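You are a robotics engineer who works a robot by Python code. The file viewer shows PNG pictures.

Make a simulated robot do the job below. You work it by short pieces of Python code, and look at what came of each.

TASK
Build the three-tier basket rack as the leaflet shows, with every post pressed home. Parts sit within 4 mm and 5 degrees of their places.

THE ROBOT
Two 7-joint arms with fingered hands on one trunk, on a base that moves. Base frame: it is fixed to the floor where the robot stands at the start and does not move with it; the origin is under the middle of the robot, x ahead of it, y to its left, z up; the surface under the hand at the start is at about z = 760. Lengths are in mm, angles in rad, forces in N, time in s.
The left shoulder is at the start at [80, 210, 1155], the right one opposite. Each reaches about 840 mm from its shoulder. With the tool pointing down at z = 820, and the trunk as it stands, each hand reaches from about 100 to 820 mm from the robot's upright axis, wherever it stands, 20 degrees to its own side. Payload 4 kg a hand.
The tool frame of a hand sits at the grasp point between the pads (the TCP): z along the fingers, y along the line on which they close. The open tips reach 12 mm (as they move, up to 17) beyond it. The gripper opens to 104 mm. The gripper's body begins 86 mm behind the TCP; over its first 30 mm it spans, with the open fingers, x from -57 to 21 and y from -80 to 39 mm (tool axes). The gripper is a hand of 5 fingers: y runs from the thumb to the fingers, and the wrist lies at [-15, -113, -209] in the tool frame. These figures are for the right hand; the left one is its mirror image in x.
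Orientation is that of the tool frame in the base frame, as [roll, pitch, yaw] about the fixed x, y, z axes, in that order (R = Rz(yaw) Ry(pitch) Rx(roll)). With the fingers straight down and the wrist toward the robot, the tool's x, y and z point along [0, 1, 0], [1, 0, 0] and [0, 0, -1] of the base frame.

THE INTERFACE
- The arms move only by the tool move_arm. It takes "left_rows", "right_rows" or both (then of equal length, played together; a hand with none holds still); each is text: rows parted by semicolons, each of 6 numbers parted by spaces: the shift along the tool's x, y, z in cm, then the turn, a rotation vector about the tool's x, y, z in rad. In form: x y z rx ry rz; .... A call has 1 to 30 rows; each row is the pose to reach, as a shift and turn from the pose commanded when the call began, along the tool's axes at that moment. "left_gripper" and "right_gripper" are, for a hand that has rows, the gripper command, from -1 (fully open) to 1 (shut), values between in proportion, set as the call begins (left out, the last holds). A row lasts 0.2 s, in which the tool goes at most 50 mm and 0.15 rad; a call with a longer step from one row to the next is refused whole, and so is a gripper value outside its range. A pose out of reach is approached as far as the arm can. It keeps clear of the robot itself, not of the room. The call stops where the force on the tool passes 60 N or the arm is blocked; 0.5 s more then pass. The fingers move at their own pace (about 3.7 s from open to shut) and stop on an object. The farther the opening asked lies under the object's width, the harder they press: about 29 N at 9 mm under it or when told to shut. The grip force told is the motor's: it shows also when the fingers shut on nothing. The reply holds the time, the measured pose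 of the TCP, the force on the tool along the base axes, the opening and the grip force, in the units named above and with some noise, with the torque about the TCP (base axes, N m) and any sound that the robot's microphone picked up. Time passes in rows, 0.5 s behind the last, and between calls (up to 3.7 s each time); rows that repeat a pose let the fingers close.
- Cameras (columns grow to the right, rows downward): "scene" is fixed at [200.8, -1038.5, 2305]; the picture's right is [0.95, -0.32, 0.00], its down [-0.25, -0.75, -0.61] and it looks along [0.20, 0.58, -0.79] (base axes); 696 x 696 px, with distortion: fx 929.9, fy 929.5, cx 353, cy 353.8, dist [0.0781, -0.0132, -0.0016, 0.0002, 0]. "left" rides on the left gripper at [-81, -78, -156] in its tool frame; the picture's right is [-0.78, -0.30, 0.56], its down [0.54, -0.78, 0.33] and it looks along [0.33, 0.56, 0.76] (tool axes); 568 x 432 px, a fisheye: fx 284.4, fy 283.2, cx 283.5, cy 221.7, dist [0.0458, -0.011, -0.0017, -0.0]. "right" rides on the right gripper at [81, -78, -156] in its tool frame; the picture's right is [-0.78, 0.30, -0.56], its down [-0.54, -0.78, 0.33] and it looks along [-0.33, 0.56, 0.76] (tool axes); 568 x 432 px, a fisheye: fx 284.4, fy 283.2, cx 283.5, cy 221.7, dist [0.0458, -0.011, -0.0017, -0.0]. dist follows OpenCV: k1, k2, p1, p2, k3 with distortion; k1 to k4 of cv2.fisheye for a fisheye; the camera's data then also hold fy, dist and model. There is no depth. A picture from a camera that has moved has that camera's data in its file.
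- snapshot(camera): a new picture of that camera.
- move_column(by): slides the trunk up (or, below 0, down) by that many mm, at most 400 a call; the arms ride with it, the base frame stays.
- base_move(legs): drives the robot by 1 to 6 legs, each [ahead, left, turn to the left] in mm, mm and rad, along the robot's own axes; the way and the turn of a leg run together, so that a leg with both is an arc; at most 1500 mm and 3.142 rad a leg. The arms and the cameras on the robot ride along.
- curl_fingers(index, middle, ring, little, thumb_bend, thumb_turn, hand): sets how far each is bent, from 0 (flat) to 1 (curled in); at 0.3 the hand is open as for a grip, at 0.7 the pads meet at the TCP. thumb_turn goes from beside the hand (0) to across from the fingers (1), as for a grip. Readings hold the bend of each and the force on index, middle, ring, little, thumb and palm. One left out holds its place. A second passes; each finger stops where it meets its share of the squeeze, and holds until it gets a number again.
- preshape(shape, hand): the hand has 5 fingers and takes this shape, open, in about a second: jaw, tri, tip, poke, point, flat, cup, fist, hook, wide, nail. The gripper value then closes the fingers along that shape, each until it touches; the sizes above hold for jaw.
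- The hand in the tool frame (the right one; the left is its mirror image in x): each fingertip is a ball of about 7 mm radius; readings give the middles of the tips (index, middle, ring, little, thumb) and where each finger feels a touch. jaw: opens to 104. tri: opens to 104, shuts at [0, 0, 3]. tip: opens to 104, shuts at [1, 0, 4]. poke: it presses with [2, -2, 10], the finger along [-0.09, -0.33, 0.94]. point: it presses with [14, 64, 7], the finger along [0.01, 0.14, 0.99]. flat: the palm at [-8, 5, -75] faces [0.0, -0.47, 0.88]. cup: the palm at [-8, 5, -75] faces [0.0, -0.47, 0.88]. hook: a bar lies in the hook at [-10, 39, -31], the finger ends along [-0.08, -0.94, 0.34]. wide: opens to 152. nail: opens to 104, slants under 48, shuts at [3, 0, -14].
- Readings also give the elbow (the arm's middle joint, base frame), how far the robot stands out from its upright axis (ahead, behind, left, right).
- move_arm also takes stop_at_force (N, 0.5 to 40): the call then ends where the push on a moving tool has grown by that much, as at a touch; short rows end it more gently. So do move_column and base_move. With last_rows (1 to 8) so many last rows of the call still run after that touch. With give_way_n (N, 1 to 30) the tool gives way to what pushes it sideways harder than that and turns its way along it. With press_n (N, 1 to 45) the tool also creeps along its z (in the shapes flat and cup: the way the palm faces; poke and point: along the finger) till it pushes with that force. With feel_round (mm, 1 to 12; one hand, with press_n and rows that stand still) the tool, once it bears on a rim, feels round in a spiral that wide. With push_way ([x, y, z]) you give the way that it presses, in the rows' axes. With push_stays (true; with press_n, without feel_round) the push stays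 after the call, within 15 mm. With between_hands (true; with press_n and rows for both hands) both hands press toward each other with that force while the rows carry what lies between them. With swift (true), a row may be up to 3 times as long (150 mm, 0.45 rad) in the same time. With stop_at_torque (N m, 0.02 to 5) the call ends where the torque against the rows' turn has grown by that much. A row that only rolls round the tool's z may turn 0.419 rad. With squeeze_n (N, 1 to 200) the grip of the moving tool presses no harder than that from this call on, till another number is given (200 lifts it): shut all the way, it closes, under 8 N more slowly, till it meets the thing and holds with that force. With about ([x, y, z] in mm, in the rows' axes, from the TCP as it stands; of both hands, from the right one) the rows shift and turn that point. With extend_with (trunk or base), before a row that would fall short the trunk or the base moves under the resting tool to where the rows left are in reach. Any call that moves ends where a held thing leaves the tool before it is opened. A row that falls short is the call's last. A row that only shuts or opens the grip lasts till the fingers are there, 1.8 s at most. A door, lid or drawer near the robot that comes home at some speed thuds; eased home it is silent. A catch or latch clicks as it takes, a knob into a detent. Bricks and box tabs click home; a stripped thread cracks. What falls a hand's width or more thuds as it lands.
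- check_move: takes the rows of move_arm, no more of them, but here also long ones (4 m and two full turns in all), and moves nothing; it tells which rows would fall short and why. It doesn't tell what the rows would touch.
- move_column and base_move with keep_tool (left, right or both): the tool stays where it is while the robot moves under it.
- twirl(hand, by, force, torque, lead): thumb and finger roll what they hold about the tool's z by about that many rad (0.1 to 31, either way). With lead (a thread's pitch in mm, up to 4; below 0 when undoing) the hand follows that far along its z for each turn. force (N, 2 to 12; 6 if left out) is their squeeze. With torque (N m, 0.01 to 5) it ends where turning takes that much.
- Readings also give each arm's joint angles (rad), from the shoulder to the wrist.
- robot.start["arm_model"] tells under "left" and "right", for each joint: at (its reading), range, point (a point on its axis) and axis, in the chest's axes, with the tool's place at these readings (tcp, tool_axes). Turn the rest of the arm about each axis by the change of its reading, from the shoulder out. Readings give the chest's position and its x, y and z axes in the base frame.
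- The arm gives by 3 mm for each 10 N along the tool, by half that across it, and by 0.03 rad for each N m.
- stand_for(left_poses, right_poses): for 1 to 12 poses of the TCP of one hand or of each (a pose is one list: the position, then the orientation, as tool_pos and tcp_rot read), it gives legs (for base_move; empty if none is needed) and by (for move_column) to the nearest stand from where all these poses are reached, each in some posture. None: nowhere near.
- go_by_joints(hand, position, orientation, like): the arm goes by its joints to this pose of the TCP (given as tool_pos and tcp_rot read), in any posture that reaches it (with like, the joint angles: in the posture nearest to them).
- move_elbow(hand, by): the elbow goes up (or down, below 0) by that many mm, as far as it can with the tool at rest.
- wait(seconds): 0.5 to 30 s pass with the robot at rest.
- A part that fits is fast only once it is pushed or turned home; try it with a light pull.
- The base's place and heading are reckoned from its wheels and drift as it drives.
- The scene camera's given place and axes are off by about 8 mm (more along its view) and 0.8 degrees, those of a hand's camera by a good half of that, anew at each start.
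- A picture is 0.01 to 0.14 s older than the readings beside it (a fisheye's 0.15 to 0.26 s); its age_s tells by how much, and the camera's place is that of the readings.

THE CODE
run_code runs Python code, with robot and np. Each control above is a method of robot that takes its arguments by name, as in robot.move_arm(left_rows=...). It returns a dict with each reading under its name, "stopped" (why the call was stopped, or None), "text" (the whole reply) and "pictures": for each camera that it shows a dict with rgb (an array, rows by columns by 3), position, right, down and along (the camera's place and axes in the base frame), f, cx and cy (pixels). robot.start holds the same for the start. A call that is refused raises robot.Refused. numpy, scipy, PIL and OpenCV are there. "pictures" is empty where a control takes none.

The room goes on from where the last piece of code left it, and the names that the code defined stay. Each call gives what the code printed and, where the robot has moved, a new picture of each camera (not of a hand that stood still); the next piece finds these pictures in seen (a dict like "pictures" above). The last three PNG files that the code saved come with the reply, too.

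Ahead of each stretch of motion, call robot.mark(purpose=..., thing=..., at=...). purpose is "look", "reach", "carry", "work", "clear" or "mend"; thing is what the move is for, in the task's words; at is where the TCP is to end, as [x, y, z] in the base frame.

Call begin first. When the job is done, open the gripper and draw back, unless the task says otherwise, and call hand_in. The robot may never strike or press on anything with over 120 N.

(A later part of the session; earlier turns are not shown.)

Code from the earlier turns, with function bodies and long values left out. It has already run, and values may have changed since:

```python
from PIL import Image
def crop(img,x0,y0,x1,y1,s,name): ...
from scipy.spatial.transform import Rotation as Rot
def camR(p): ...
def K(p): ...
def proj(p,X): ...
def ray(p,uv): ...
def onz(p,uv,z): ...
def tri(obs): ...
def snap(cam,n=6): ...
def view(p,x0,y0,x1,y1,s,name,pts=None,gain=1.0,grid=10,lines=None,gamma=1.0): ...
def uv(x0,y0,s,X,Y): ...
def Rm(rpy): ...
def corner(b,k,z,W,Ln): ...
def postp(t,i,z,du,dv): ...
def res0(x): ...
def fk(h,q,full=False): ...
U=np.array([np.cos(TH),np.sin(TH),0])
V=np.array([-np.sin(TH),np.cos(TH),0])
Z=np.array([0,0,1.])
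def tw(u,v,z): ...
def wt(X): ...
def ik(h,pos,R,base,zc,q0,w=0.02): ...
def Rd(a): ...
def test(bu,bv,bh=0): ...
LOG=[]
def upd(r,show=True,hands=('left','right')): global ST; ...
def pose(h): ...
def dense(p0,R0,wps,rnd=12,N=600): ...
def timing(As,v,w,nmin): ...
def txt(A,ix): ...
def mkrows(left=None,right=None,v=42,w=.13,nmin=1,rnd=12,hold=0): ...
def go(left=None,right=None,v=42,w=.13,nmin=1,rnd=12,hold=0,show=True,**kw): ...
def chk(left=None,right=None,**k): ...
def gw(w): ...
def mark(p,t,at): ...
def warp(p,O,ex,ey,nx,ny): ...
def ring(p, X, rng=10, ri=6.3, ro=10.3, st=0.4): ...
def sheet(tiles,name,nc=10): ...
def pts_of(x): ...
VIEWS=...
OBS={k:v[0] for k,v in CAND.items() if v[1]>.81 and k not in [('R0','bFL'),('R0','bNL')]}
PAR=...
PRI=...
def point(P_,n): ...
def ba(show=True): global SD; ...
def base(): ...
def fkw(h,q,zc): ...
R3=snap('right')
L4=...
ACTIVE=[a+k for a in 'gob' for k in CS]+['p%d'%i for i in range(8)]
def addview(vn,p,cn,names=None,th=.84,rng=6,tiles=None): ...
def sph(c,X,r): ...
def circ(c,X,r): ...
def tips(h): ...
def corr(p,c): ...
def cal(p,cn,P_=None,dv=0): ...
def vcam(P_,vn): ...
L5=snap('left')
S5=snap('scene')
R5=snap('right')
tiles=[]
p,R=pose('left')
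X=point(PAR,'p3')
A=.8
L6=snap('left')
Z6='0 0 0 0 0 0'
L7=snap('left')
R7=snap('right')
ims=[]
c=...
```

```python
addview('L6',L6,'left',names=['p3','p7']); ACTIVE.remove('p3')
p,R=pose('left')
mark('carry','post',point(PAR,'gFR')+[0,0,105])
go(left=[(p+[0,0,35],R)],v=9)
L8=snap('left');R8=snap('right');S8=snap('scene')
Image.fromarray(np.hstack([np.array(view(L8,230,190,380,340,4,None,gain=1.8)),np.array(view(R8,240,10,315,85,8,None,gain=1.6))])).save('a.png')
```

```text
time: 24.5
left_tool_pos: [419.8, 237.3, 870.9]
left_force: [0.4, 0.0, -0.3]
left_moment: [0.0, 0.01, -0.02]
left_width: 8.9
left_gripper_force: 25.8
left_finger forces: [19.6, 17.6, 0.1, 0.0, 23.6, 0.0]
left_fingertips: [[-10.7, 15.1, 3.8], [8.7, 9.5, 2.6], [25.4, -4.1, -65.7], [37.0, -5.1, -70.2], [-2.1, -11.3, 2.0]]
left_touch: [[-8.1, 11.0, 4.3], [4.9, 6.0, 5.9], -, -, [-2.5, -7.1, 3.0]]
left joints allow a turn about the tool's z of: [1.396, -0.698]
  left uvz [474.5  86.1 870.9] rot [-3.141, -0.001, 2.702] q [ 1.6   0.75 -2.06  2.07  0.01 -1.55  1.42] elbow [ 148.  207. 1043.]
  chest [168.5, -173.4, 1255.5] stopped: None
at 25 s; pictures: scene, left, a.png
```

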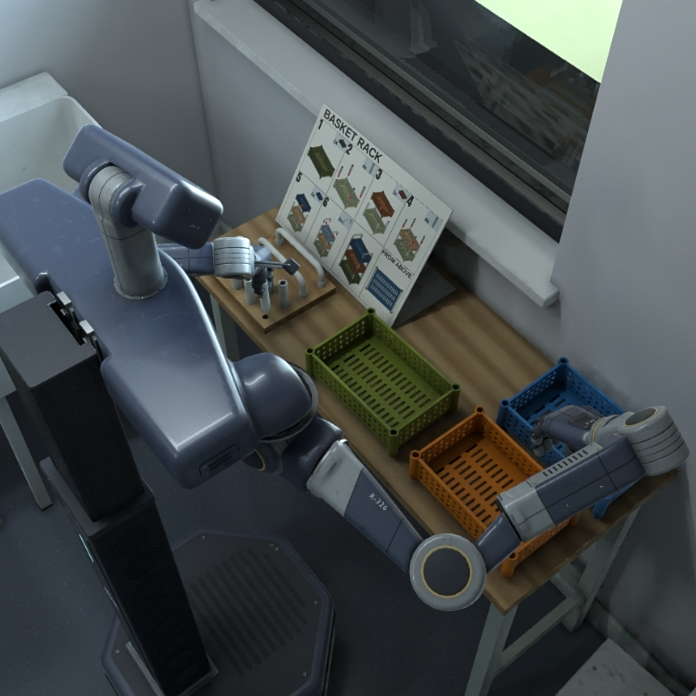

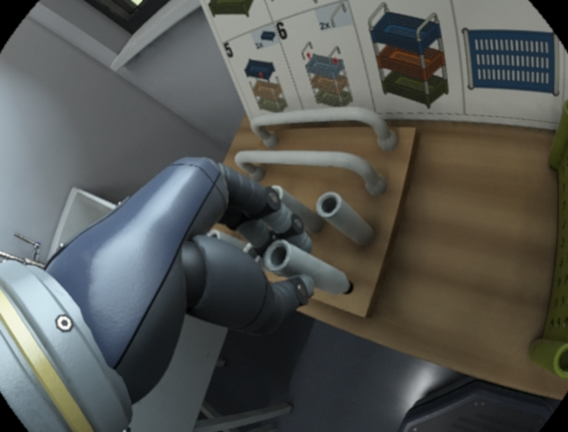

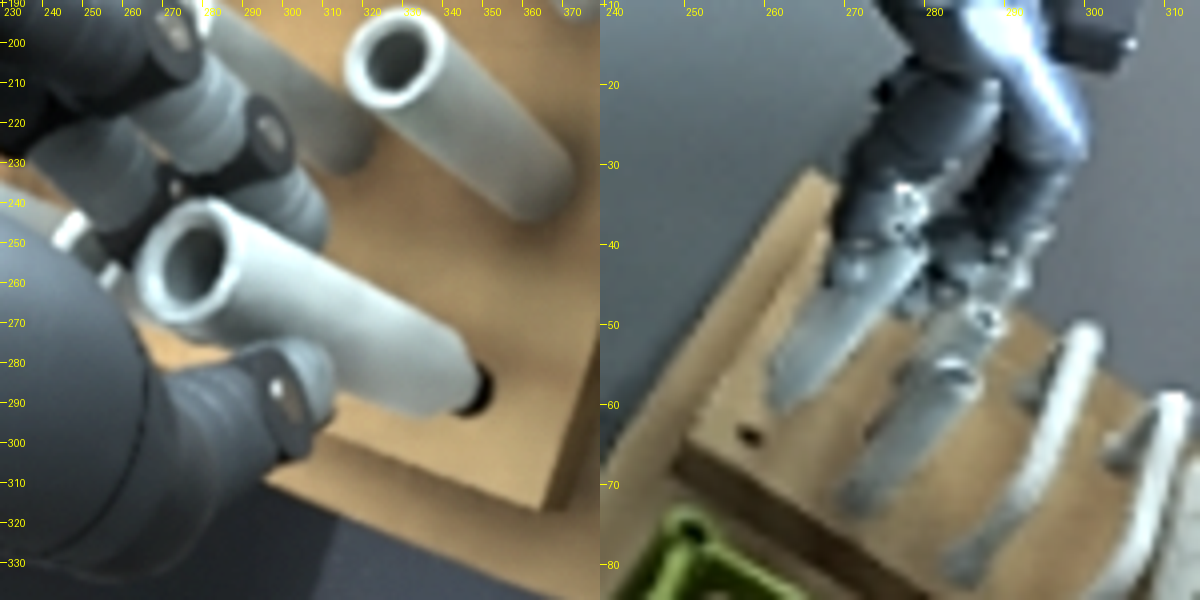

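```python
p,R=pose('left'); T=point(PAR,'gFR')+[0,0,100]
mark('carry','post',T)
go(left=[(p+[0,0,85],None),(T+[0,0,14]+V*40-U*15,None),(T,Rd(-.45))],rnd=18)
L9=snap('left');R9=snap('right');S9=snap('scene')
def around(p,c,X,half,size,**k):
    q=proj(c,X)[0]; x0,y0=int(q[0]-half),int(q[1]-half); return np.array(view(p,x0,y0,x0+2*half,y0+2*half,size/(2*half),None,**k).resize((size,size)))
def scam(p=None):
    c=vcam(PAR,'S1')
    if p is not None: c['rgb']=p['rgb']
    return c
Y=T-[0,0,45]
Image.fromarray(np.hstack([around(L9,cal(L9,'left'),Y,75,600,gain=1.6),around(R9,cal(R9,'right'),Y,50,600,gain=1.6),around(S9,scam(),Y,40,600,gain=1.4)])).save('a.png')
```

```text
time: 29.0
left_tool_pos: [714.1, -93.4, 944.7]
left_force: [-0.4, 0.4, -0.4]
left_moment: [0.0, 0.02, -0.01]
left_width: 3.9
left_gripper_force: 29.2
left_finger forces: [21.3, 7.5, 0.0, 0.1, 23.8, 0.1]
left_fingertips: [[-8.9, 17.5, 4.7], [9.3, -6.3, -3.5], [25.4, -4.1, -65.7], [37.0, -5.1, -70.2], [-6.0, -8.7, 2.1]]
left_touch: [[-8.9, 14.7, 4.8], [0.1, 8.3, -8.3], -, -, [-4.7, -4.1, 3.0]]
left joints allow a turn about the tool's z of: [1.745, -1.571]
  left uvz [ 643.7 -323.   944.7] rot [3.135, 0.0, 1.462] q [ 0.02  1.11 -1.31  1.28  0.6  -1.18  0.79] elbow [ 443.   22. 1116.]
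  chest [168.3, -173.9, 1253.8] stopped: None
at 29 s; pictures: scene, left, a.png
```

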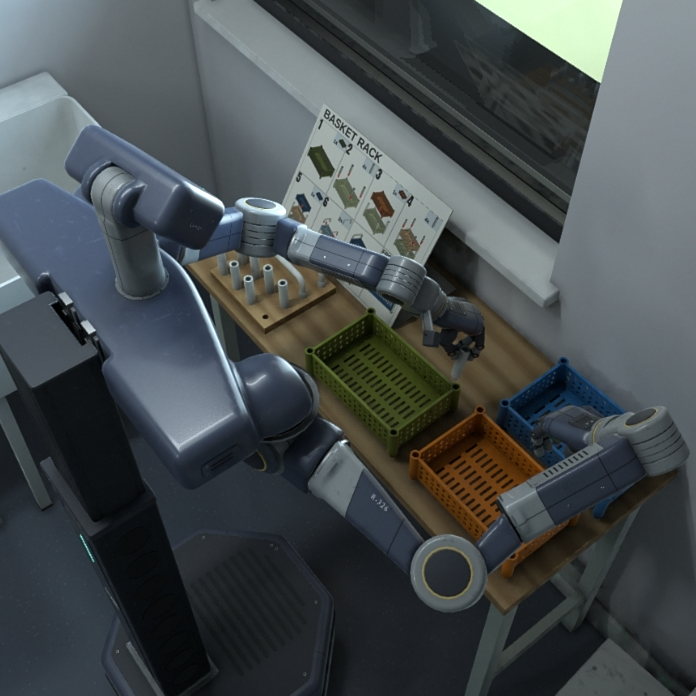

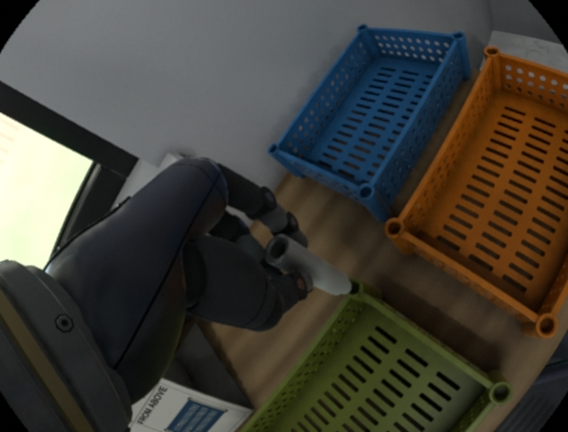

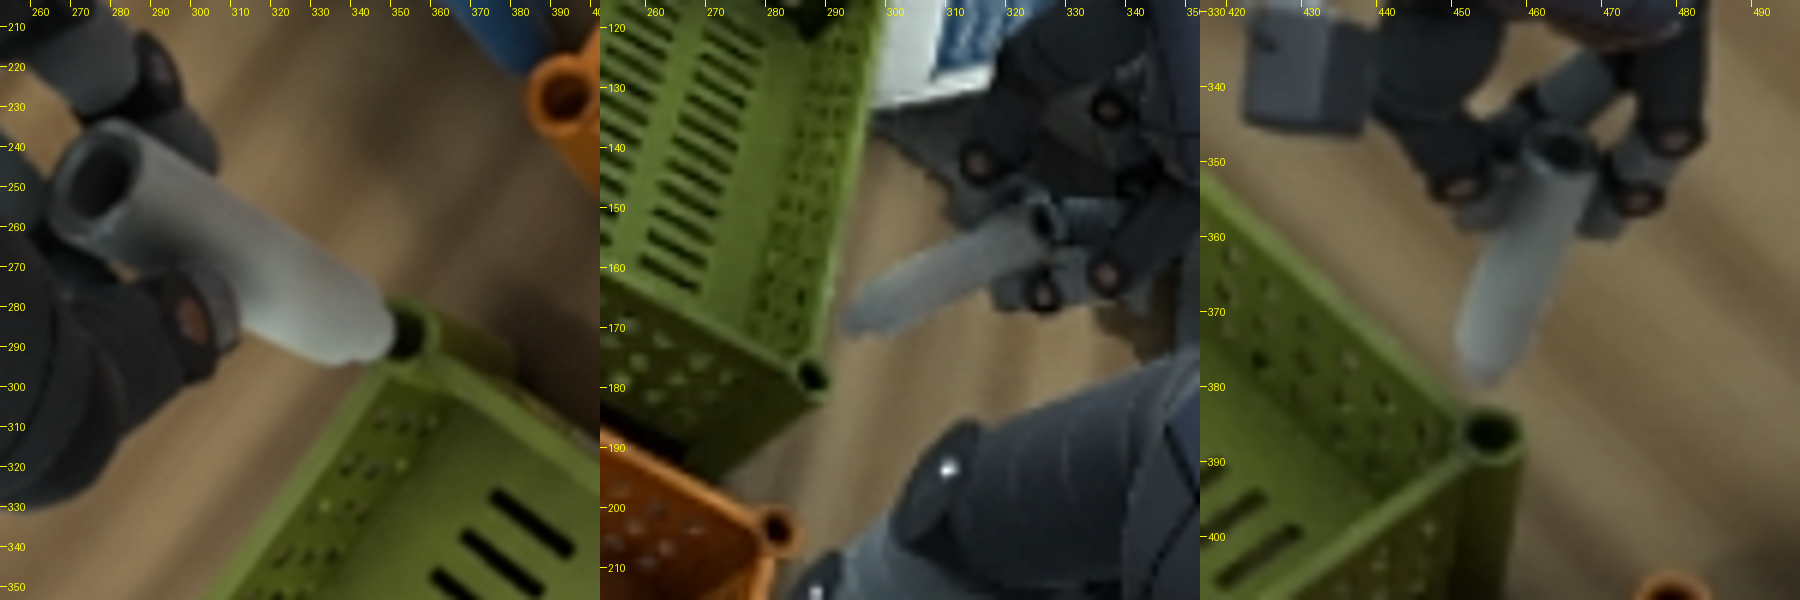

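```python
L10=snap('left');R10=snap('right');S10=snap('scene')
for k in list(PRI):
    if k[0]=='v' and k[1]!='T': PRI[k]=(np.zeros(6),np.r_[[.7]*3,[.0015]*3])
def newview(vn,p,cn,**k):
    PAR['v'+vn]=np.zeros(6); PRI['v'+vn]=(np.zeros(6),np.r_[[.7]*3,[.0015]*3]); addview(vn,p,cn,**k)
tiles=[]; newview('L10',L10,'left',names=[n for n in ACTIVE if n!='gFR' and n[0]!='p'],tiles=tiles); newview('R10',R10,'right',names=[n for n in ACTIVE if n[0]!='p'],tiles=tiles); sheet(tiles,'b.png'); ba()
Y=T-[0,0,45]
Image.fromarray(np.hstack([around(L10,cal(L10,'left'),Y,60,600,gain=1.8),around(R10,cal(R10,'right'),Y,30,600,gain=1.8),around(S10,scam(),Y,30,600,gain=1.5)])).save('a.png')
for c,h in ((cal(L10,'left'),60),(cal(R10,'right'),30),(scam(),30)):
    q=proj(c,Y)[0]; print(int(q[0]-h),int(q[1]-h))
```

```text
cost 54.06657582121983 365
S1 rms 0.5 [] None
L0 rms 0.5 [] [ 0.0434  0.5996 -0.5162  0.0001  0.0016 -0.001 ]
R0 rms 0.6 [] [ 0.2912 -0.5088  0.3786  0.0004  0.0004  0.0005]
R1 rms 0.3 [] [ 0.2713  0.0057 -0.4568  0.0002  0.0005 -0.0006]
L2 rms 0.5 [] [ 0.469  -0.8238  1.0354 -0.0002 -0.0008  0.0004]
R2 rms 0.6 [] [ 0.1601  0.4211 -0.0266 -0.0009  0.0005  0.0004]
L3 rms 0.6 [] [ 0.0291  1.2153  0.1796 -0.0014 -0.0003  0.0006]
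R3 rms 0.7 [] [-0.2872 -0.3925 -0.5491  0.0011 -0.0012 -0.0003]
L4 rms 0.4 [] [-0.5441 -0.2047  1.8303 -0.0003 -0.0016 -0.0005]
Tleft rms 0.1 [] [-0.0238 -0.1326  0.0044  0.0002 -0.      0.    ]
Tright rms 0.0 [] [-0.0845  0.0541 -0.015  -0.0001 -0.0001  0.    ]
L5 rms 0.7 [] [-0.2745 -0.0416 -1.6693  0.0009  0.001   0.0004]
L6 rms 0.7 [] [-0.0539  0.0393 -0.1935 -0.     -0.      0.    ]
L10 rms 0.5 [] [ 0.5966  0.0765  0.4652  0.0001  0.0002 -0.0001]
R10 rms 0.4 [] [ 0.1292  0.0864  0.8196 -0.0007  0.0002  0.0005]
c_scene [-11.4217  -2.8925  13.0789   0.0024   0.0022   0.0001] +- [2.5771 4.1172 6.5413 0.0024 0.0015 0.0014]
c_left [-3.2832  4.301   9.7445 -0.001  -0.0037 -0.0002] +- [0.7297 0.6752 1.3053 0.0026 0.0025 0.0015]
c_right [ 2.6962 -1.9651  3.8804 -0.0035  0.0027  0.0105] +- [0.9067 0.7555 1.6054 0.0029 0.0031 0.0015]
g [593.6347 -10.3599   0.3881] +- [0.513  0.5863 0.0013]
o [ 706.9733 -303.5871    0.3539] +- [0.6043 0.6262 0.0013]
b [ 909.2344 -246.6642    0.3688] +- [0.7312 0.7342 0.0014]
t [392.4379 313.8237   0.3519] +- [0.6697 0.8128 0.0023]
dim [842.5113 159.6334 249.451  852.8797  49.8937  53.3401] +- [1.2411 0.2341 0.3287 1.2332 0.2524 0.1441]
e0 [-3.0981 -3.016   0.0154] +- [0.7432 0.8789 0.0012]
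f_scene [-0.0011  0.0014  0.1637 -0.2497] +- [0.0036 0.0016 0.9486 0.9773]
f_left [ 0.0006 -0.0003  0.2715 -0.17  ] +- [0.0019 0.0012 0.7295 0.7683]
f_right [-0.0016  0.0012  0.4026  0.025 ] +- [0.0027 0.0013 0.7814 0.8604]
Tleft0 [466.1194 262.7652 945.2438] +- [0.714  0.9742 1.0775]
Tleft1 [456.137  276.55   944.4352] +- [0.6767 1.022  1.0655]
Tleft4 [371.1583 194.4031 947.0539] +- [0.6814 0.7463 1.199 ]
Tright0 [ 699.087  -412.3511 1104.5771] +- [0.6528 0.9262 1.1099]
Tright1 [ 715.1746 -409.1559 1105.6906] +- [0.6962 0.9259 1.0926]
Tright4 [ 718.9881 -474.1568 1106.1132] +- [0.7659 0.7443 1.1856]
267 218
273 136
427 339
at 29 s; pictures: b.png, a.png
```

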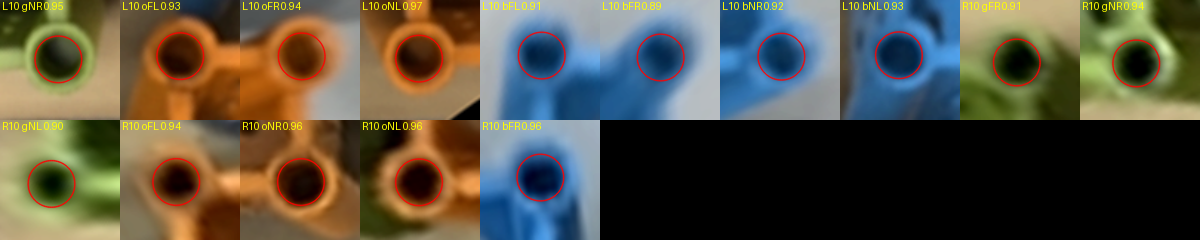

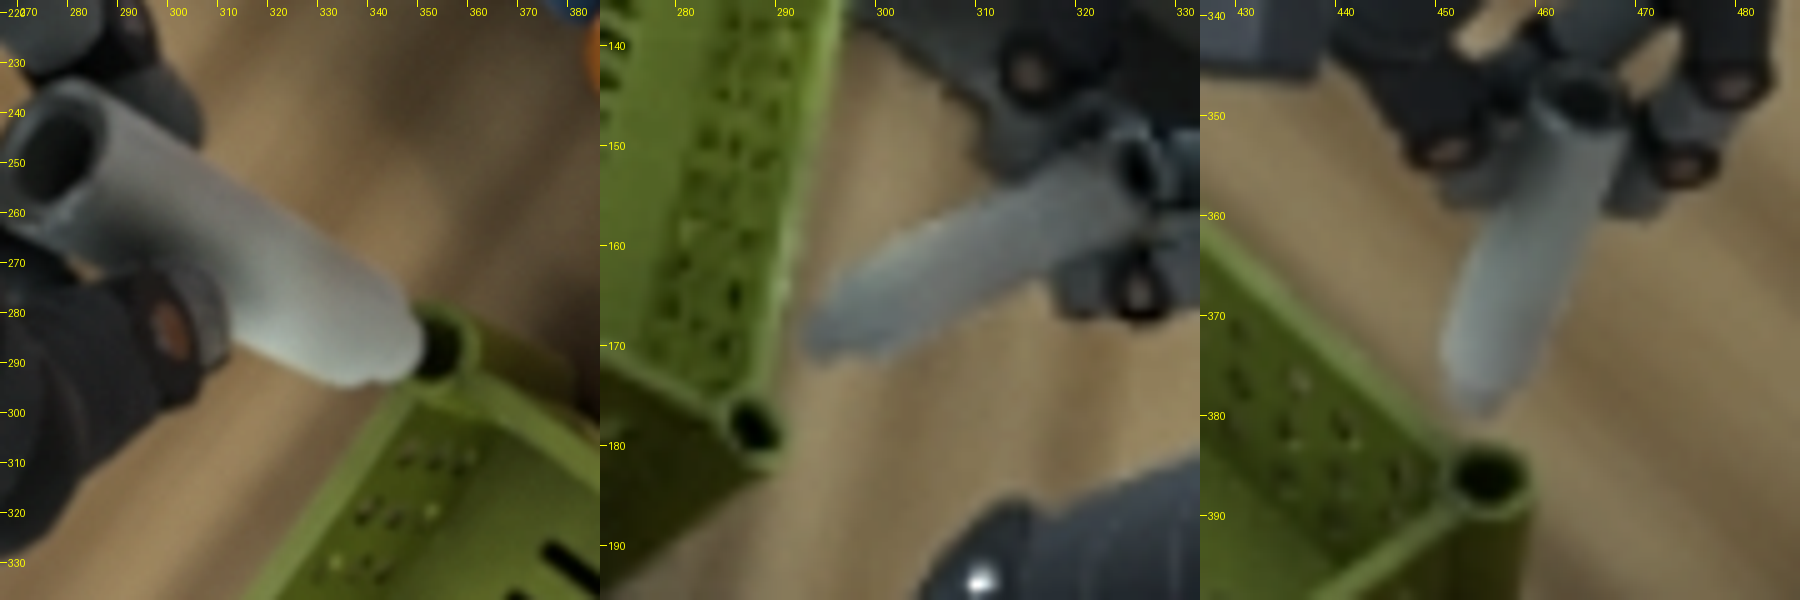

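```python
from scipy.ndimage import map_coordinates, gaussian_filter
from scipy.optimize import minimize
PL,PR,PH,SL,SR=75.,9.9,6.4,14.,5.6
def basis(d):
    a=np.cross(d,[1.,0,0]); a/=np.linalg.norm(a); return a,np.cross(d,a)
def post_curves(c,top,d,L=None,sl=None,spig=True):
    L=L or PL; sl=sl or SL
    w=c['position']-top; w=w-(w@d)*d; D=np.linalg.norm(w); a=w/D; b=np.cross(d,a); out=[]
    def arc(z,r,t0,t1,n): t=np.linspace(t0,t1,n); return top+z*d+r*(np.outer(np.cos(t),a)+np.outer(np.sin(t),b))
    ph=np.arccos(PR/D)
    out+=[arc(0,PH,0,2*np.pi,24),arc(0,PR,ph,2*np.pi-ph,14)]
    for s in (1,-1): out.append(top+np.outer(np.linspace(2,L-2,36),d)+PR*(np.cos(ph)*a+s*np.sin(ph)*b))
    if spig:
        out+=[arc(L,PR,.9,ph,4),arc(L,PR,-ph,-.9,4),arc(L+sl,SR,-1.4,1.4,14)]
    return [proj(c,o) for o in out]
def grads(p,sg):
    I=np.sqrt(p['rgb'].astype(float)); return [[gaussian_filter(I[...,k],sg,order=o) for k in range(3)] for o in ((0,1),(1,0))]
def escore(Gd,curves):
    Q=np.vstack(curves); Tn=np.vstack([np.gradient(q,axis=0) for q in curves]); Tn/=np.linalg.norm(Tn,axis=1)[:,None]+1e-9
    g=np.array([[map_coordinates(Gd[a][k],[Q[:,1],Q[:,0]],order=1) for k in range(3)] for a in range(2)])
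    n=-g[0]*Tn[:,1]+g[1]*Tn[:,0]; m=n.mean(0); e=np.sqrt(m**2+4*((n-m)**2).sum(0)); return np.sqrt(e+.02).mean()
def fitpost(cams,top,d,spig=True,sgs=(2.,1.2,.7),wts=None,prior=None):
    d=np.array(d,float); d/=np.linalg.norm(d); a,b=basis(d); x=np.zeros(5); wts=wts or [1]*len(cams)
    def un(x):
        t=top+x[0]*a+x[1]*b+x[2]*d; e=top+x[3]*a+x[4]*b+(x[2]+PL)*d; return t,(e-t)/np.linalg.norm(e-t)
    for sg in sgs:
        Gs=[grads(c,sg) for c in cams]
        f=lambda x:-sum(w*escore(G_,post_curves(c,*un(x),spig=spig)) for w,c,G_ in zip(wts,cams,Gs))+(prior(*un(x)) if prior else 0)
        x=minimize(f,x,method='Nelder-Mead',options=dict(initial_simplex=np.vstack([x,x+np.eye(5)*sg*.8]),xatol=.03,fatol=1e-5,maxfev=500)).x
    return un(x)
def showpost(cams,top,d,name,halves=(60,30,30),extra=None,gain=1.7):
    Image.fromarray(np.hstack([around(c,c,top+40*d,h,520,gain=gain,lines=post_curves(c,top,d)+([circ(c,e,6.5) for e in extra] if extra else [])) for c,h in zip(cams,halves)])).save(name)
cams=[vcam(PAR,'L10'),vcam(PAR,'R10'),scam(S10)]
top,e=tri([(cams[0],uv(267,218,5,55,152)),(cams[1],uv(273,136,10,535,170)),(cams[2],uv(427,339,10,380,102))]); print(top,e)
tip,e=tri([(cams[0],uv(267,218,5,392,347)),(cams[1],uv(273,136,10,220,340)),(cams[2],uv(427,339,10,282,397))]); print(tip,e,np.linalg.norm(tip-top))
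top,d=fitpost(cams,top,tip-top,sgs=(1.2,.7),wts=[2,1,1]); p,R=pose('left'); print(top,d,'tool',(top-p)@R,d@R,np.degrees(np.arccos(-d[2])))
showpost(cams,top,d,'a.png',extra=[point(PAR,'gFR')])
t2,d2=fitpost(cams[:1],top,d,sgs=(1.2,.7)); print('left only',(t2-p)@R,d2@R)
```

```text
[720.1133 -99.0187 963.1575] [0.5, 0.3, 0.2]
[708.4693 -99.0696 876.8335] [0.4, 0.2, 0.6] 87.10572682344196
[720.9363 -97.9139 962.2268] [-0.1443 -0.0047 -0.9895] tool [ -3.7449   7.4014 -17.4784] [-0.0203 -0.1495  0.9886] 8.3014920928535
left only [ -2.9122   8.1393 -16.1662] [-0.0294 -0.154   0.9876]
at 29 s; pictures: a.png
```

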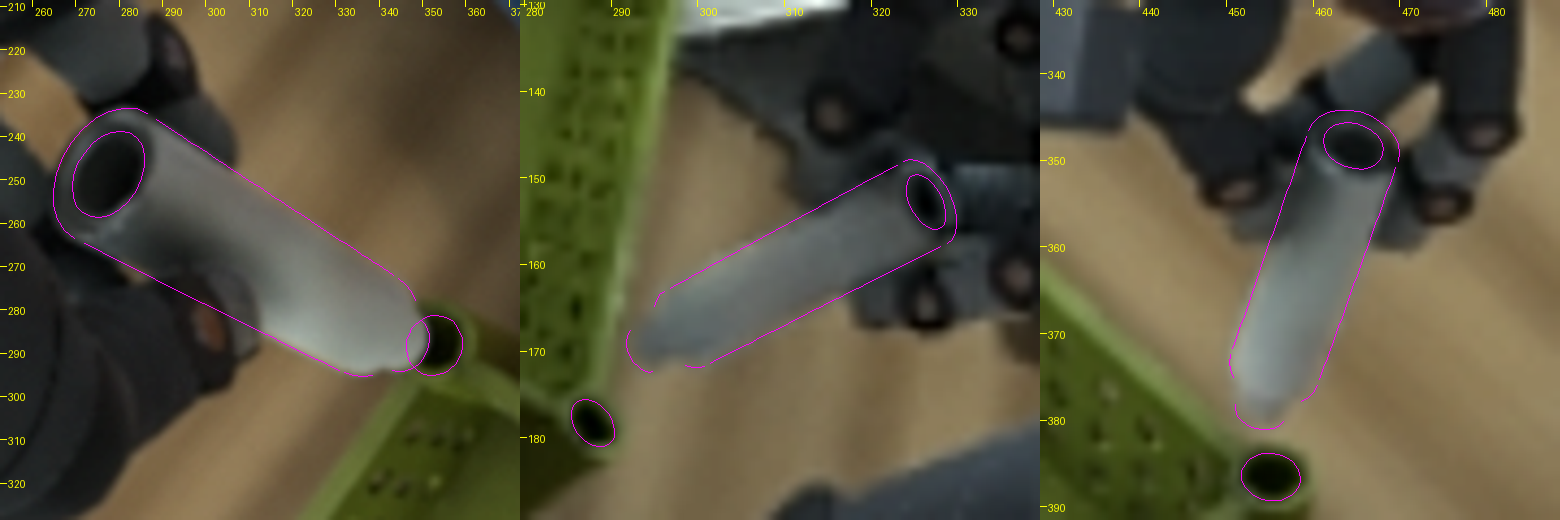

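```python
SL=11.5; TIP=87.
def upright(Rn,dt):
    dw=Rn@dt; ax=np.cross(dw,-Z); s=np.linalg.norm(ax); return Rot.from_rotvec(ax/max(s,1e-9)*np.arcsin(s)).as_matrix()@Rn
def place_pose(sock,tt,dt,yaw,h):
    Rn=upright(Rd(yaw),dt); return sock+[0,0,h]-Rn@(tt+TIP*dt),Rn
tt,dt=(top-p)@R,d@R
sock=point(PAR,'gFR'); Pn,Rn=place_pose(sock,tt,dt,-.45,5)
mark('carry','post',Pn)
go(left=[(Pn,Rn)],v=12,w=.07)
def three(): return [cal(snap('left',4),'left'),cal(snap('right',4),'right'),scam(snap('scene',4))]
cams=three(); p,R=pose('left')
top,d=fitpost(cams,p+R@tt,R@dt,sgs=(1.2,.7),wts=[2,1,1]); print('tool',(top-p)@R,d@R,'world d',d,'tip-sock',top+TIP*d-sock)
showpost(cams,top,d,'a.png',extra=[sock])
```

```text
time: 30.5
left_tool_pos: [710.4, -90.2, 913.9]
left_force: [-0.3, -0.1, -0.5]
left_moment: [0.01, -0.02, -0.01]
left_width: 5.5
left_gripper_force: 19.9
left_finger forces: [16.8, 2.4, 0.0, 0.0, 16.6, 0.0]
left_fingertips: [[-4.6, 17.8, 5.1], [9.8, -5.9, -2.9], [25.4, -4.1, -65.7], [37.0, -5.1, -70.2], [-4.2, -10.4, 3.1]]
left_touch: [[-5.1, 13.7, 4.7], [4.9, 2.6, -6.5], -, -, [-5.6, -4.8, 2.5]]
left joints allow a turn about the tool's z of: [1.92, -1.92]
  left uvz [ 641.3 -318.7  913.9] rot [2.992, -0.02, 1.456] q [ 0.09  1.   -1.41  1.36  0.36 -1.05  0.91] elbow [ 423.   41. 1087.]
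  chest [168.2, -173.9, 1253.8] stopped: None
tool [ -5.7995   7.6382 -18.3462] [-0.0215 -0.156   0.9875] world d [-0.0072 -0.0006 -1.    ] tip-sock [-0.8652 -1.3501  3.5509]
at 31 s; pictures: scene, left, a.png
```

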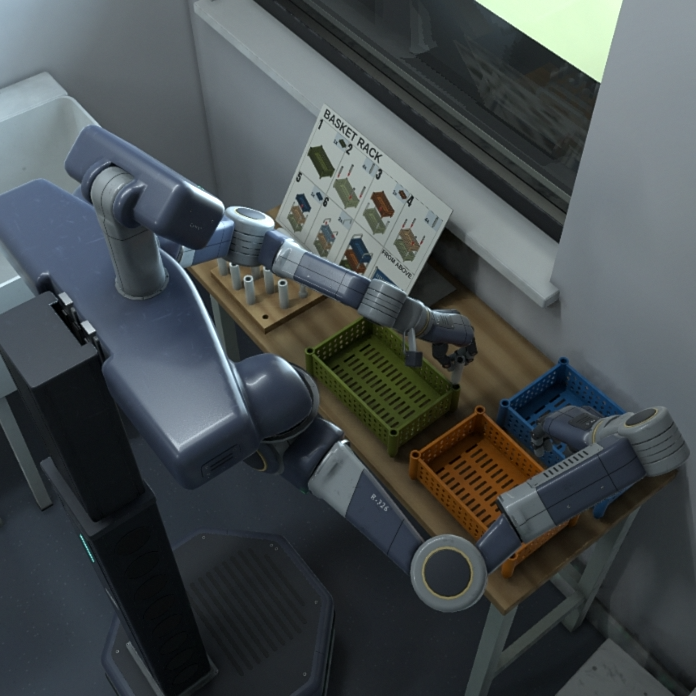

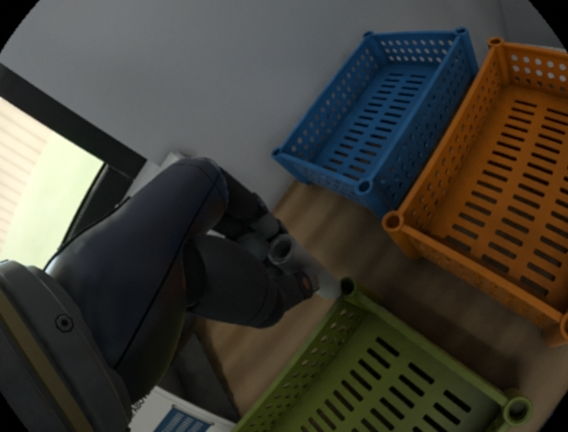

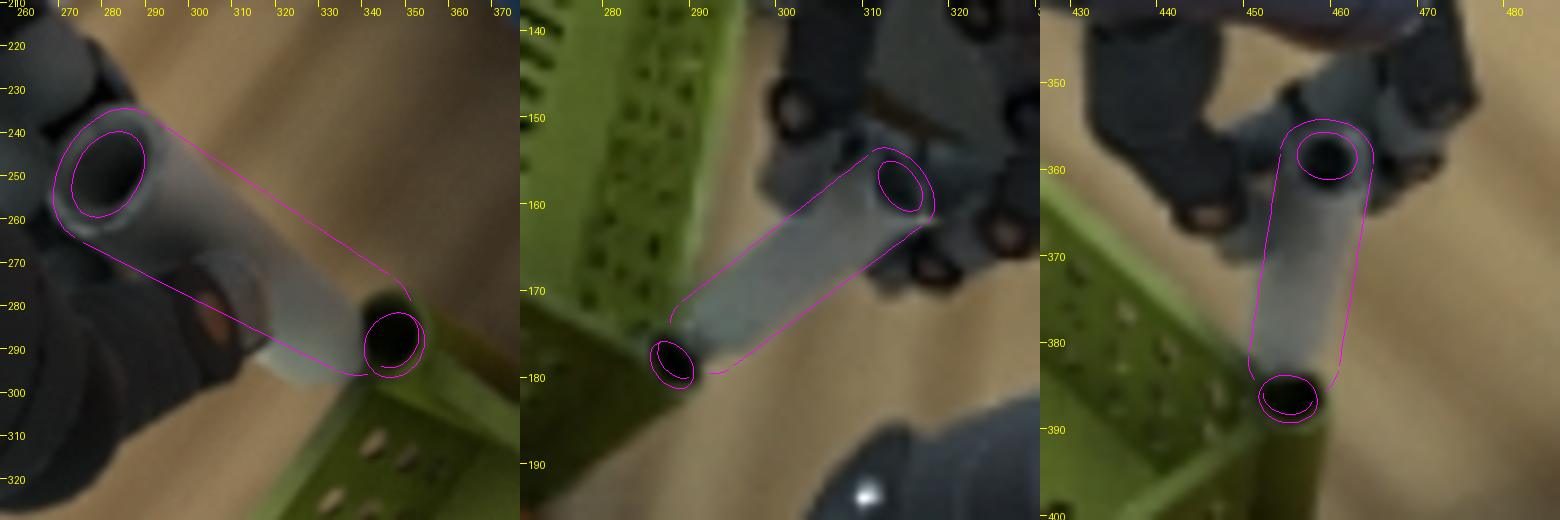

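```python
def widefit(cams,top,d,span=24,wts=(2,1,1),spig=True):
    a,b=basis(d); Gs=[grads(c,1.3) for c in cams]; best=[]
    for i in np.arange(-span,span+1,3.):
        for j in np.arange(-span,span+1,3.):
            e=d*PL+i*a+j*b; e/=np.linalg.norm(e)
            best.append((sum(w*escore(G_,post_curves(c,top,e,spig=spig)) for w,c,G_ in zip(wts,cams,Gs)),tuple(e)))
    best.sort(reverse=True); Gs=[grads(c,.7) for c in cams]; out=[]
    for s,e in best[:3]:
        t,e=fitpost(cams,top,np.array(e),sgs=(1.3,.7),wts=list(wts),spig=spig); out.append((sum(w*escore(G_,post_curves(c,t,e,spig=spig)) for w,c,G_ in zip(wts,cams,Gs)),t,e))
    s,t,e=max(out,key=lambda o:o[0]); return t,e
cams=three()
top,d=widefit(cams,top,d); print('tool',(top-p)@R,d@R,'world d',d,'tip-sock',top+TIP*d-sock)
showpost(cams,top,d,'a.png',extra=[sock],gain=2.2)
Image.fromarray(np.hstack([around(c,c,top+40*d,h,520,gain=2.4) for c,h in zip(cams,(60,30,30))])).save('b.png')
print(LOG[-1]['left_bend'],LOG[-2]['left_bend'],LOG[-3]['left_bend'])
```

```text
tool [ -6.3238   7.8283 -18.9386] [ 0.1038 -0.1447  0.984 ] world d [ 0.0177  0.1225 -0.9923] tip-sock [1.3419 8.8146 4.8206]
[0.6, 0.75, 1.0, 1.0, 0.68, 1.0] [0.6, 0.75, 1.0, 1.0, 0.67, 0.99] [0.64, 0.69, 1.0, 1.0, 0.66, 1.0]
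at 31 s; pictures: a.png, b.png
```

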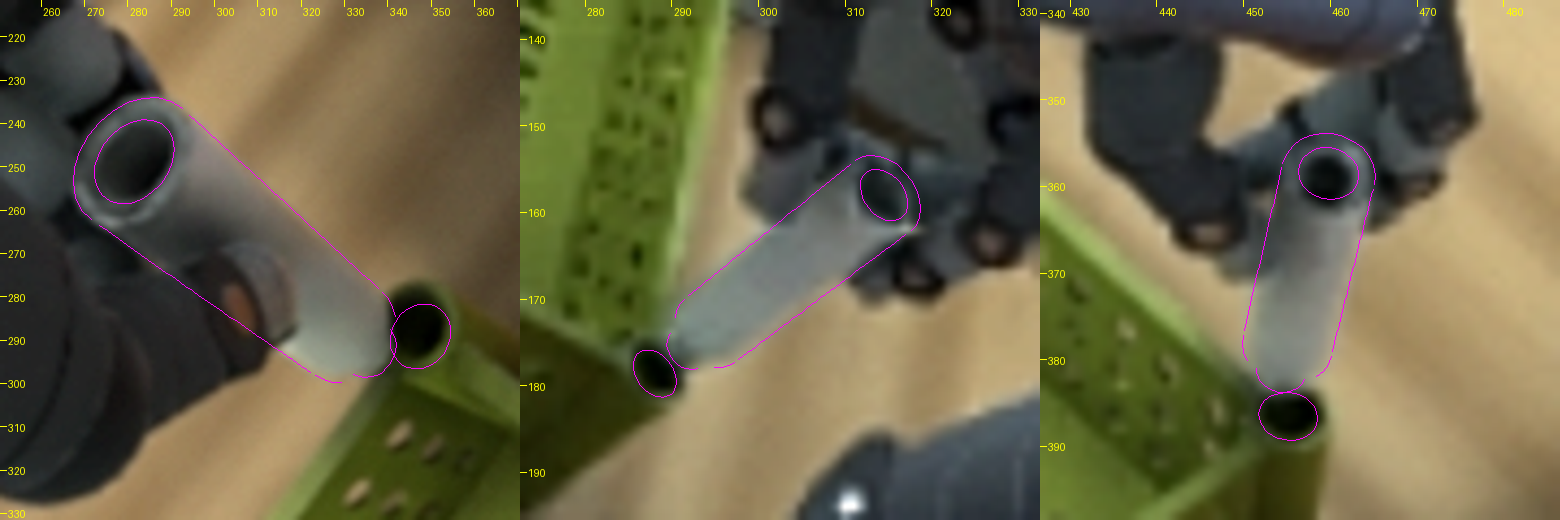

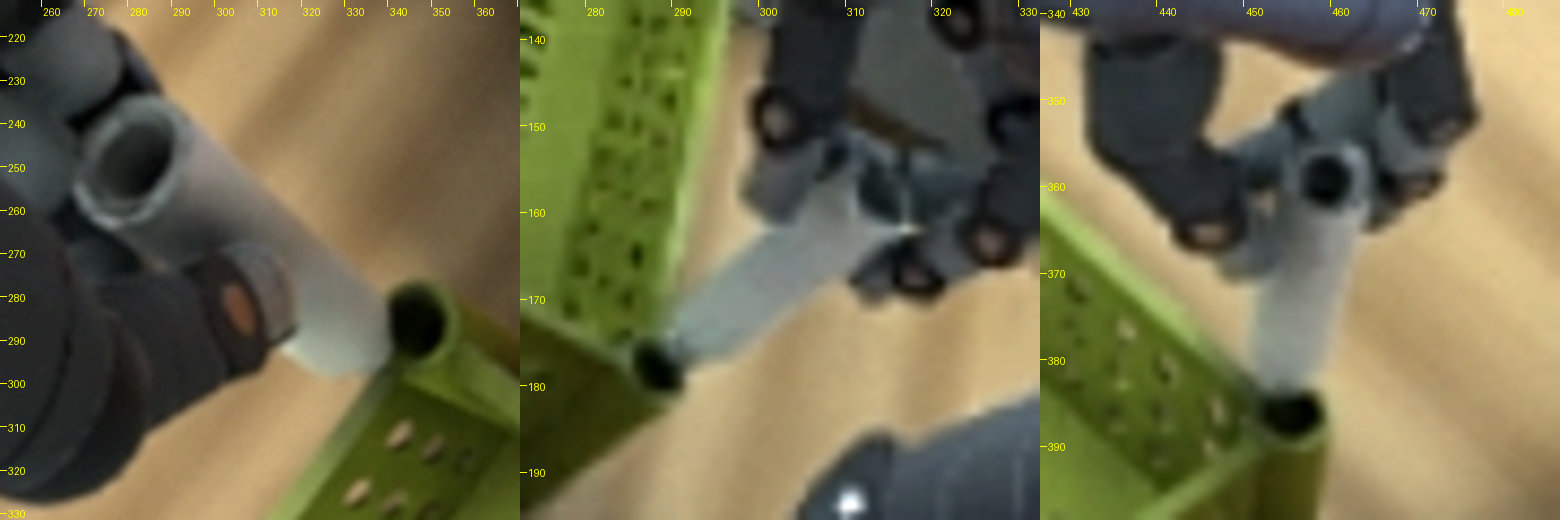

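```python
tt,dt=(top-p)@R,d@R
Pn,Rn=place_pose(sock,tt,dt,-.45,3.5)
mark('carry','post',Pn)
go(left=[(Pn,Rn)],v=12,w=.07)
cams=three(); p,R=pose('left')
top,d=widefit(cams,p+R@tt,R@dt,span=12); print('tool',(top-p)@R,d@R,'world d',d,'tip-sock',top+TIP*d-sock)
showpost(cams,top,d,'a.png',extra=[sock],gain=2.2)
```

```text
time: 32.2
left_tool_pos: [710.4, -90.8, 913.3]
left_force: [0.4, 0.0, -0.4]
left_moment: [-0.01, -0.02, 0.02]
left_width: 1.4
left_gripper_force: 21.2
left_finger forces: [18.9, 4.2, 0.0, 0.1, 20.0, 0.1]
left_fingertips: [[-10.0, 16.1, 4.4], [9.4, -3.8, -1.0], [25.4, -4.1, -65.7], [37.0, -5.1, -70.2], [-0.9, -9.8, 3.8]]
left_touch: [[-9.3, 12.1, 4.4], [5.1, -1.1, -1.3], -, -, [-0.4, -5.1, 4.0]]
left joints allow a turn about the tool's z of: [1.92, -2.094]
  left uvz [ 641.1 -319.3  913.3] rot [2.998, 0.104, 1.445] q [ 0.15  0.96 -1.38  1.37  0.44 -0.96  0.87] elbow [ 414.   51. 1078.]
  chest [168.1, -173.7, 1253.8] stopped: None
tool [-11.2031   2.0133 -19.1409] [ 0.1744 -0.0539  0.9832] world d [ 0.0957  0.0601 -0.9936] tip-sock [2.1162 1.0495 4.6369]
at 32 s; pictures: scene, left, a.png
```

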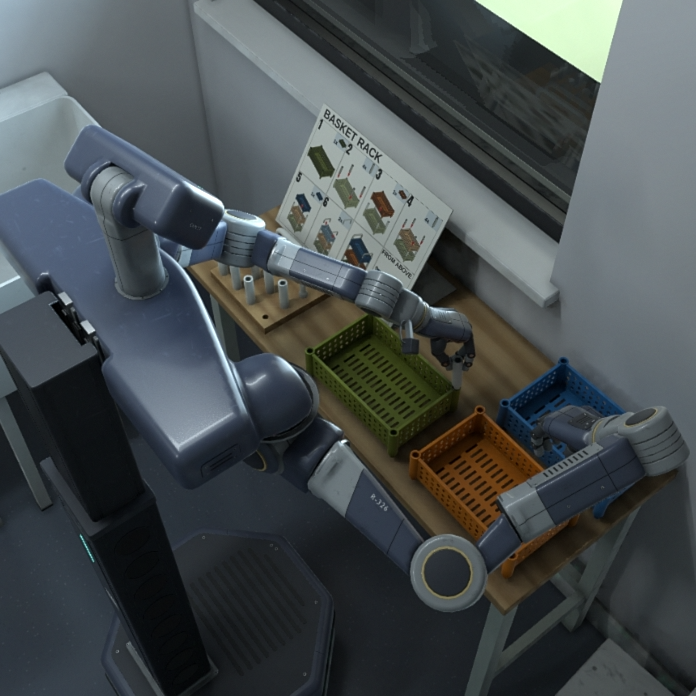

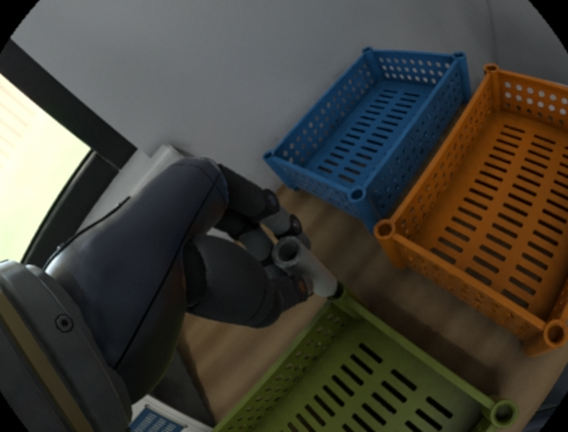

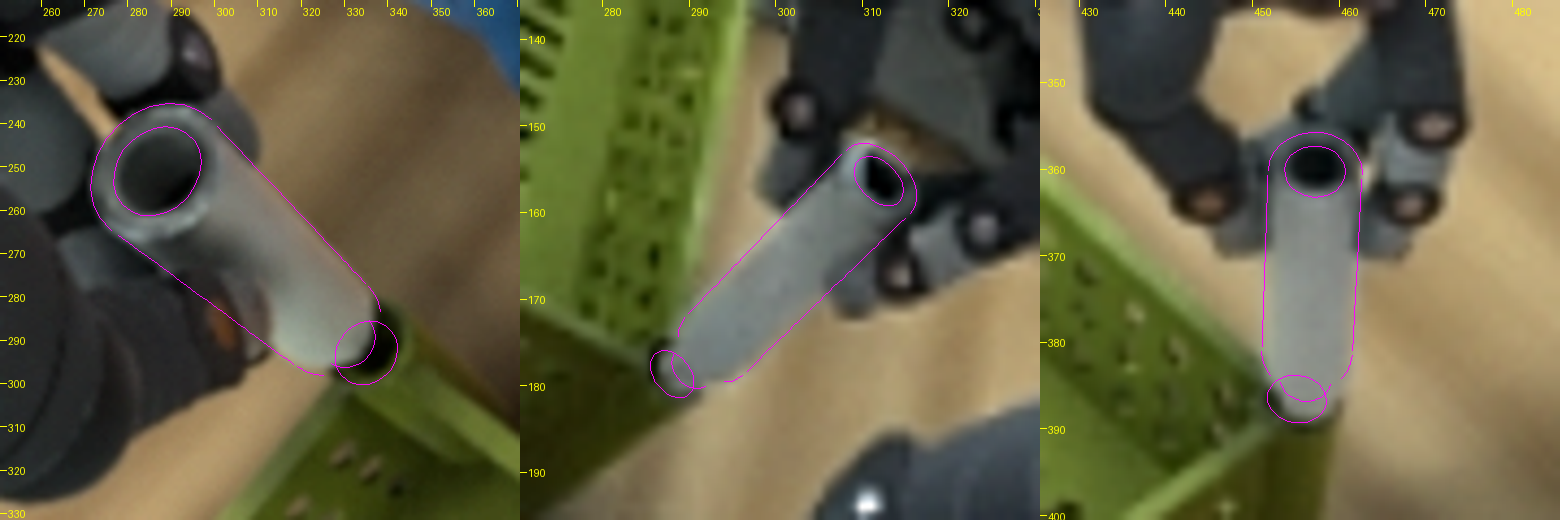

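```python
cams=three()
top,d=widefit(cams,top,d,span=12); print('tool',(top-p)@R,d@R,'world d',d,'tip-sock',top+TIP*d-sock)
t2,d2=widefit(cams[1:],top,d,span=12,wts=(1,1)); print('world d',d2,'tip-sock',t2+TIP*d2-sock)
showpost(cams,top,d,'a.png',extra=[sock],gain=2.2)
Image.fromarray(np.hstack([around(c,c,top+40*d,h,520,gain=2.4) for c,h in zip(cams,(60,30,30))])).save('b.png')
print(open('now.json').read()[:600])
```

```text
tool [-11.1205   2.0543 -19.0379] [ 0.1742 -0.0546  0.9832] world d [ 0.0949  0.06   -0.9937] tip-sock [2.1139 1.1076 4.526 ]
world d [ 0.0705 -0.0125 -0.9974] tip-sock [ 0.3096 -3.876   4.3614]
{"scene": "pics/221_scene", "right": "pics/221_right", "left": "pics/221_left"}
at 32 s; pictures: a.png, b.png
```

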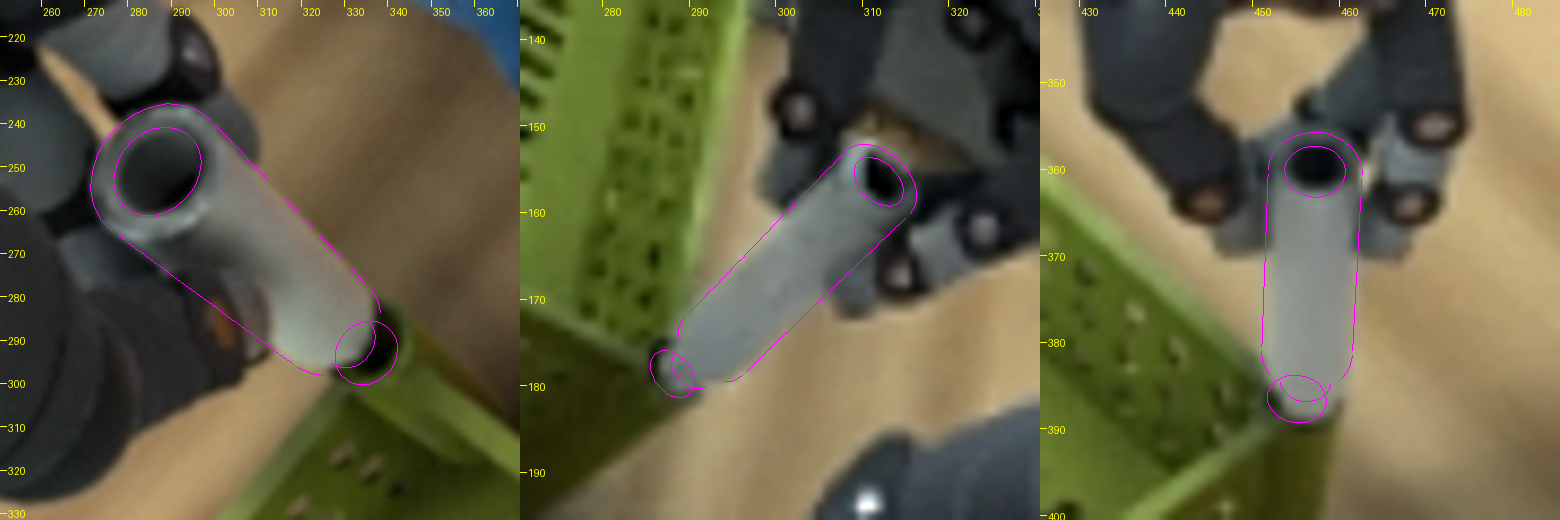

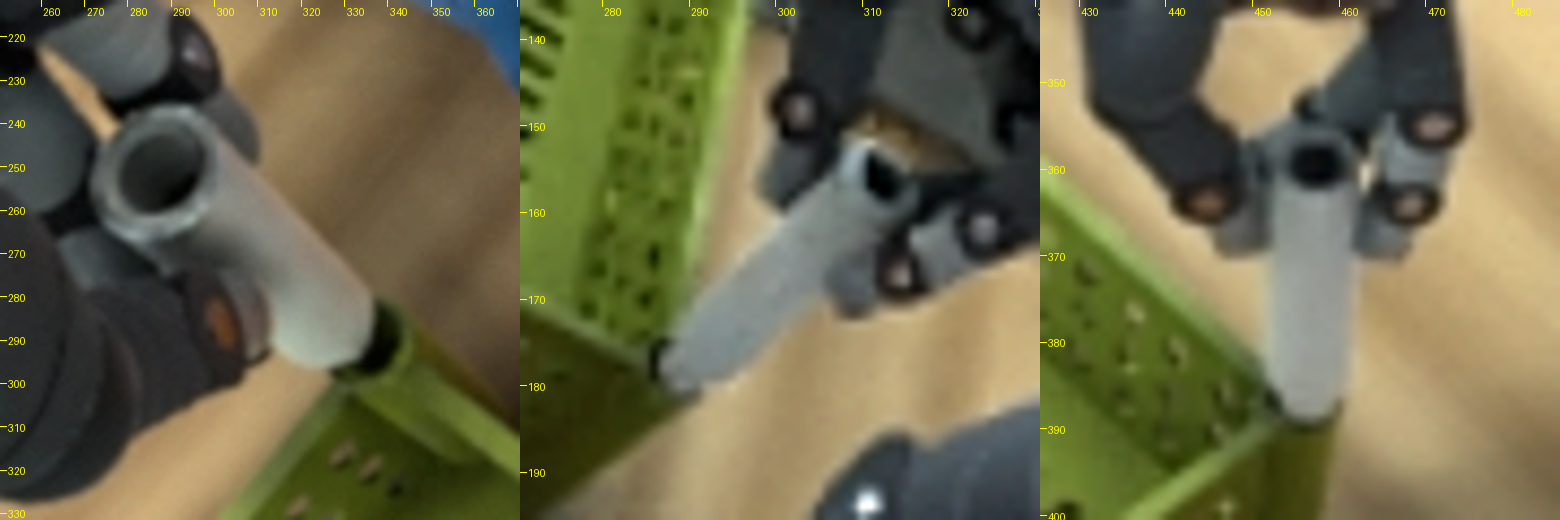

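```python
tt,dt=(top-p)@R,d@R
mark('carry','post',p)
r=upd(robot.move_arm(left_rows=Z6+';'+Z6,squeeze_n=9),hands=['left'])
cams=three(); p,R=pose('left')
top,d=widefit(cams,p+R@tt,R@dt,span=21); print('tool',(top-p)@R,d@R,'world d',d,'tip-sock',top+TIP*d-sock)
t2,d2=widefit(cams[1:],top,d,span=9,wts=(1,1)); print('world d',d2,'tip-sock',t2+TIP*d2-sock)
showpost(cams,top,d,'a.png',extra=[sock],gain=2.2)
```

```text
time: 33.0
left_tool_pos: [710.6, -90.6, 913.6]
left_force: [0.3, 0.1, 0.2]
left_mean force: [0.09, -0.08, -0.14]
left_moment: [-0.01, 0.0, 0.01]
left_width: 1.4
left_gripper_force: 8.7
left_finger forces: [10.5, 2.7, 0.0, 0.1, 8.9, 0.0]
left_fingertips: [[-10.9, 16.1, 6.1], [9.7, -2.1, -1.3], [25.4, -4.1, -65.7], [37.0, -5.1, -70.2], [0.2, -10.0, 3.1]]
left_touch: [[-9.9, 11.8, 5.0], [3.3, 3.5, -2.0], -, -, [-1.3, -5.3, 4.3]]
left joints allow a turn about the tool's z of: [1.92, -2.094]
  left uvz [ 641.3 -319.2  913.6] rot [2.998, 0.104, 1.445] q [ 0.15  0.96 -1.38  1.37  0.44 -0.96  0.87] elbow [ 414.   51. 1078.]
  chest [168.2, -173.8, 1253.8] stopped: None
tool [ -9.1791   3.2672 -18.2453] [ 0.0757 -0.0907  0.993 ] world d [ 0.0484 -0.0344 -0.9982] tip-sock [-0.1913 -5.222   3.6203]
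world d [ 0.0434 -0.0353 -0.9984] tip-sock [-0.51   -4.9991  2.6097]
at 33 s; pictures: scene, a.png
```

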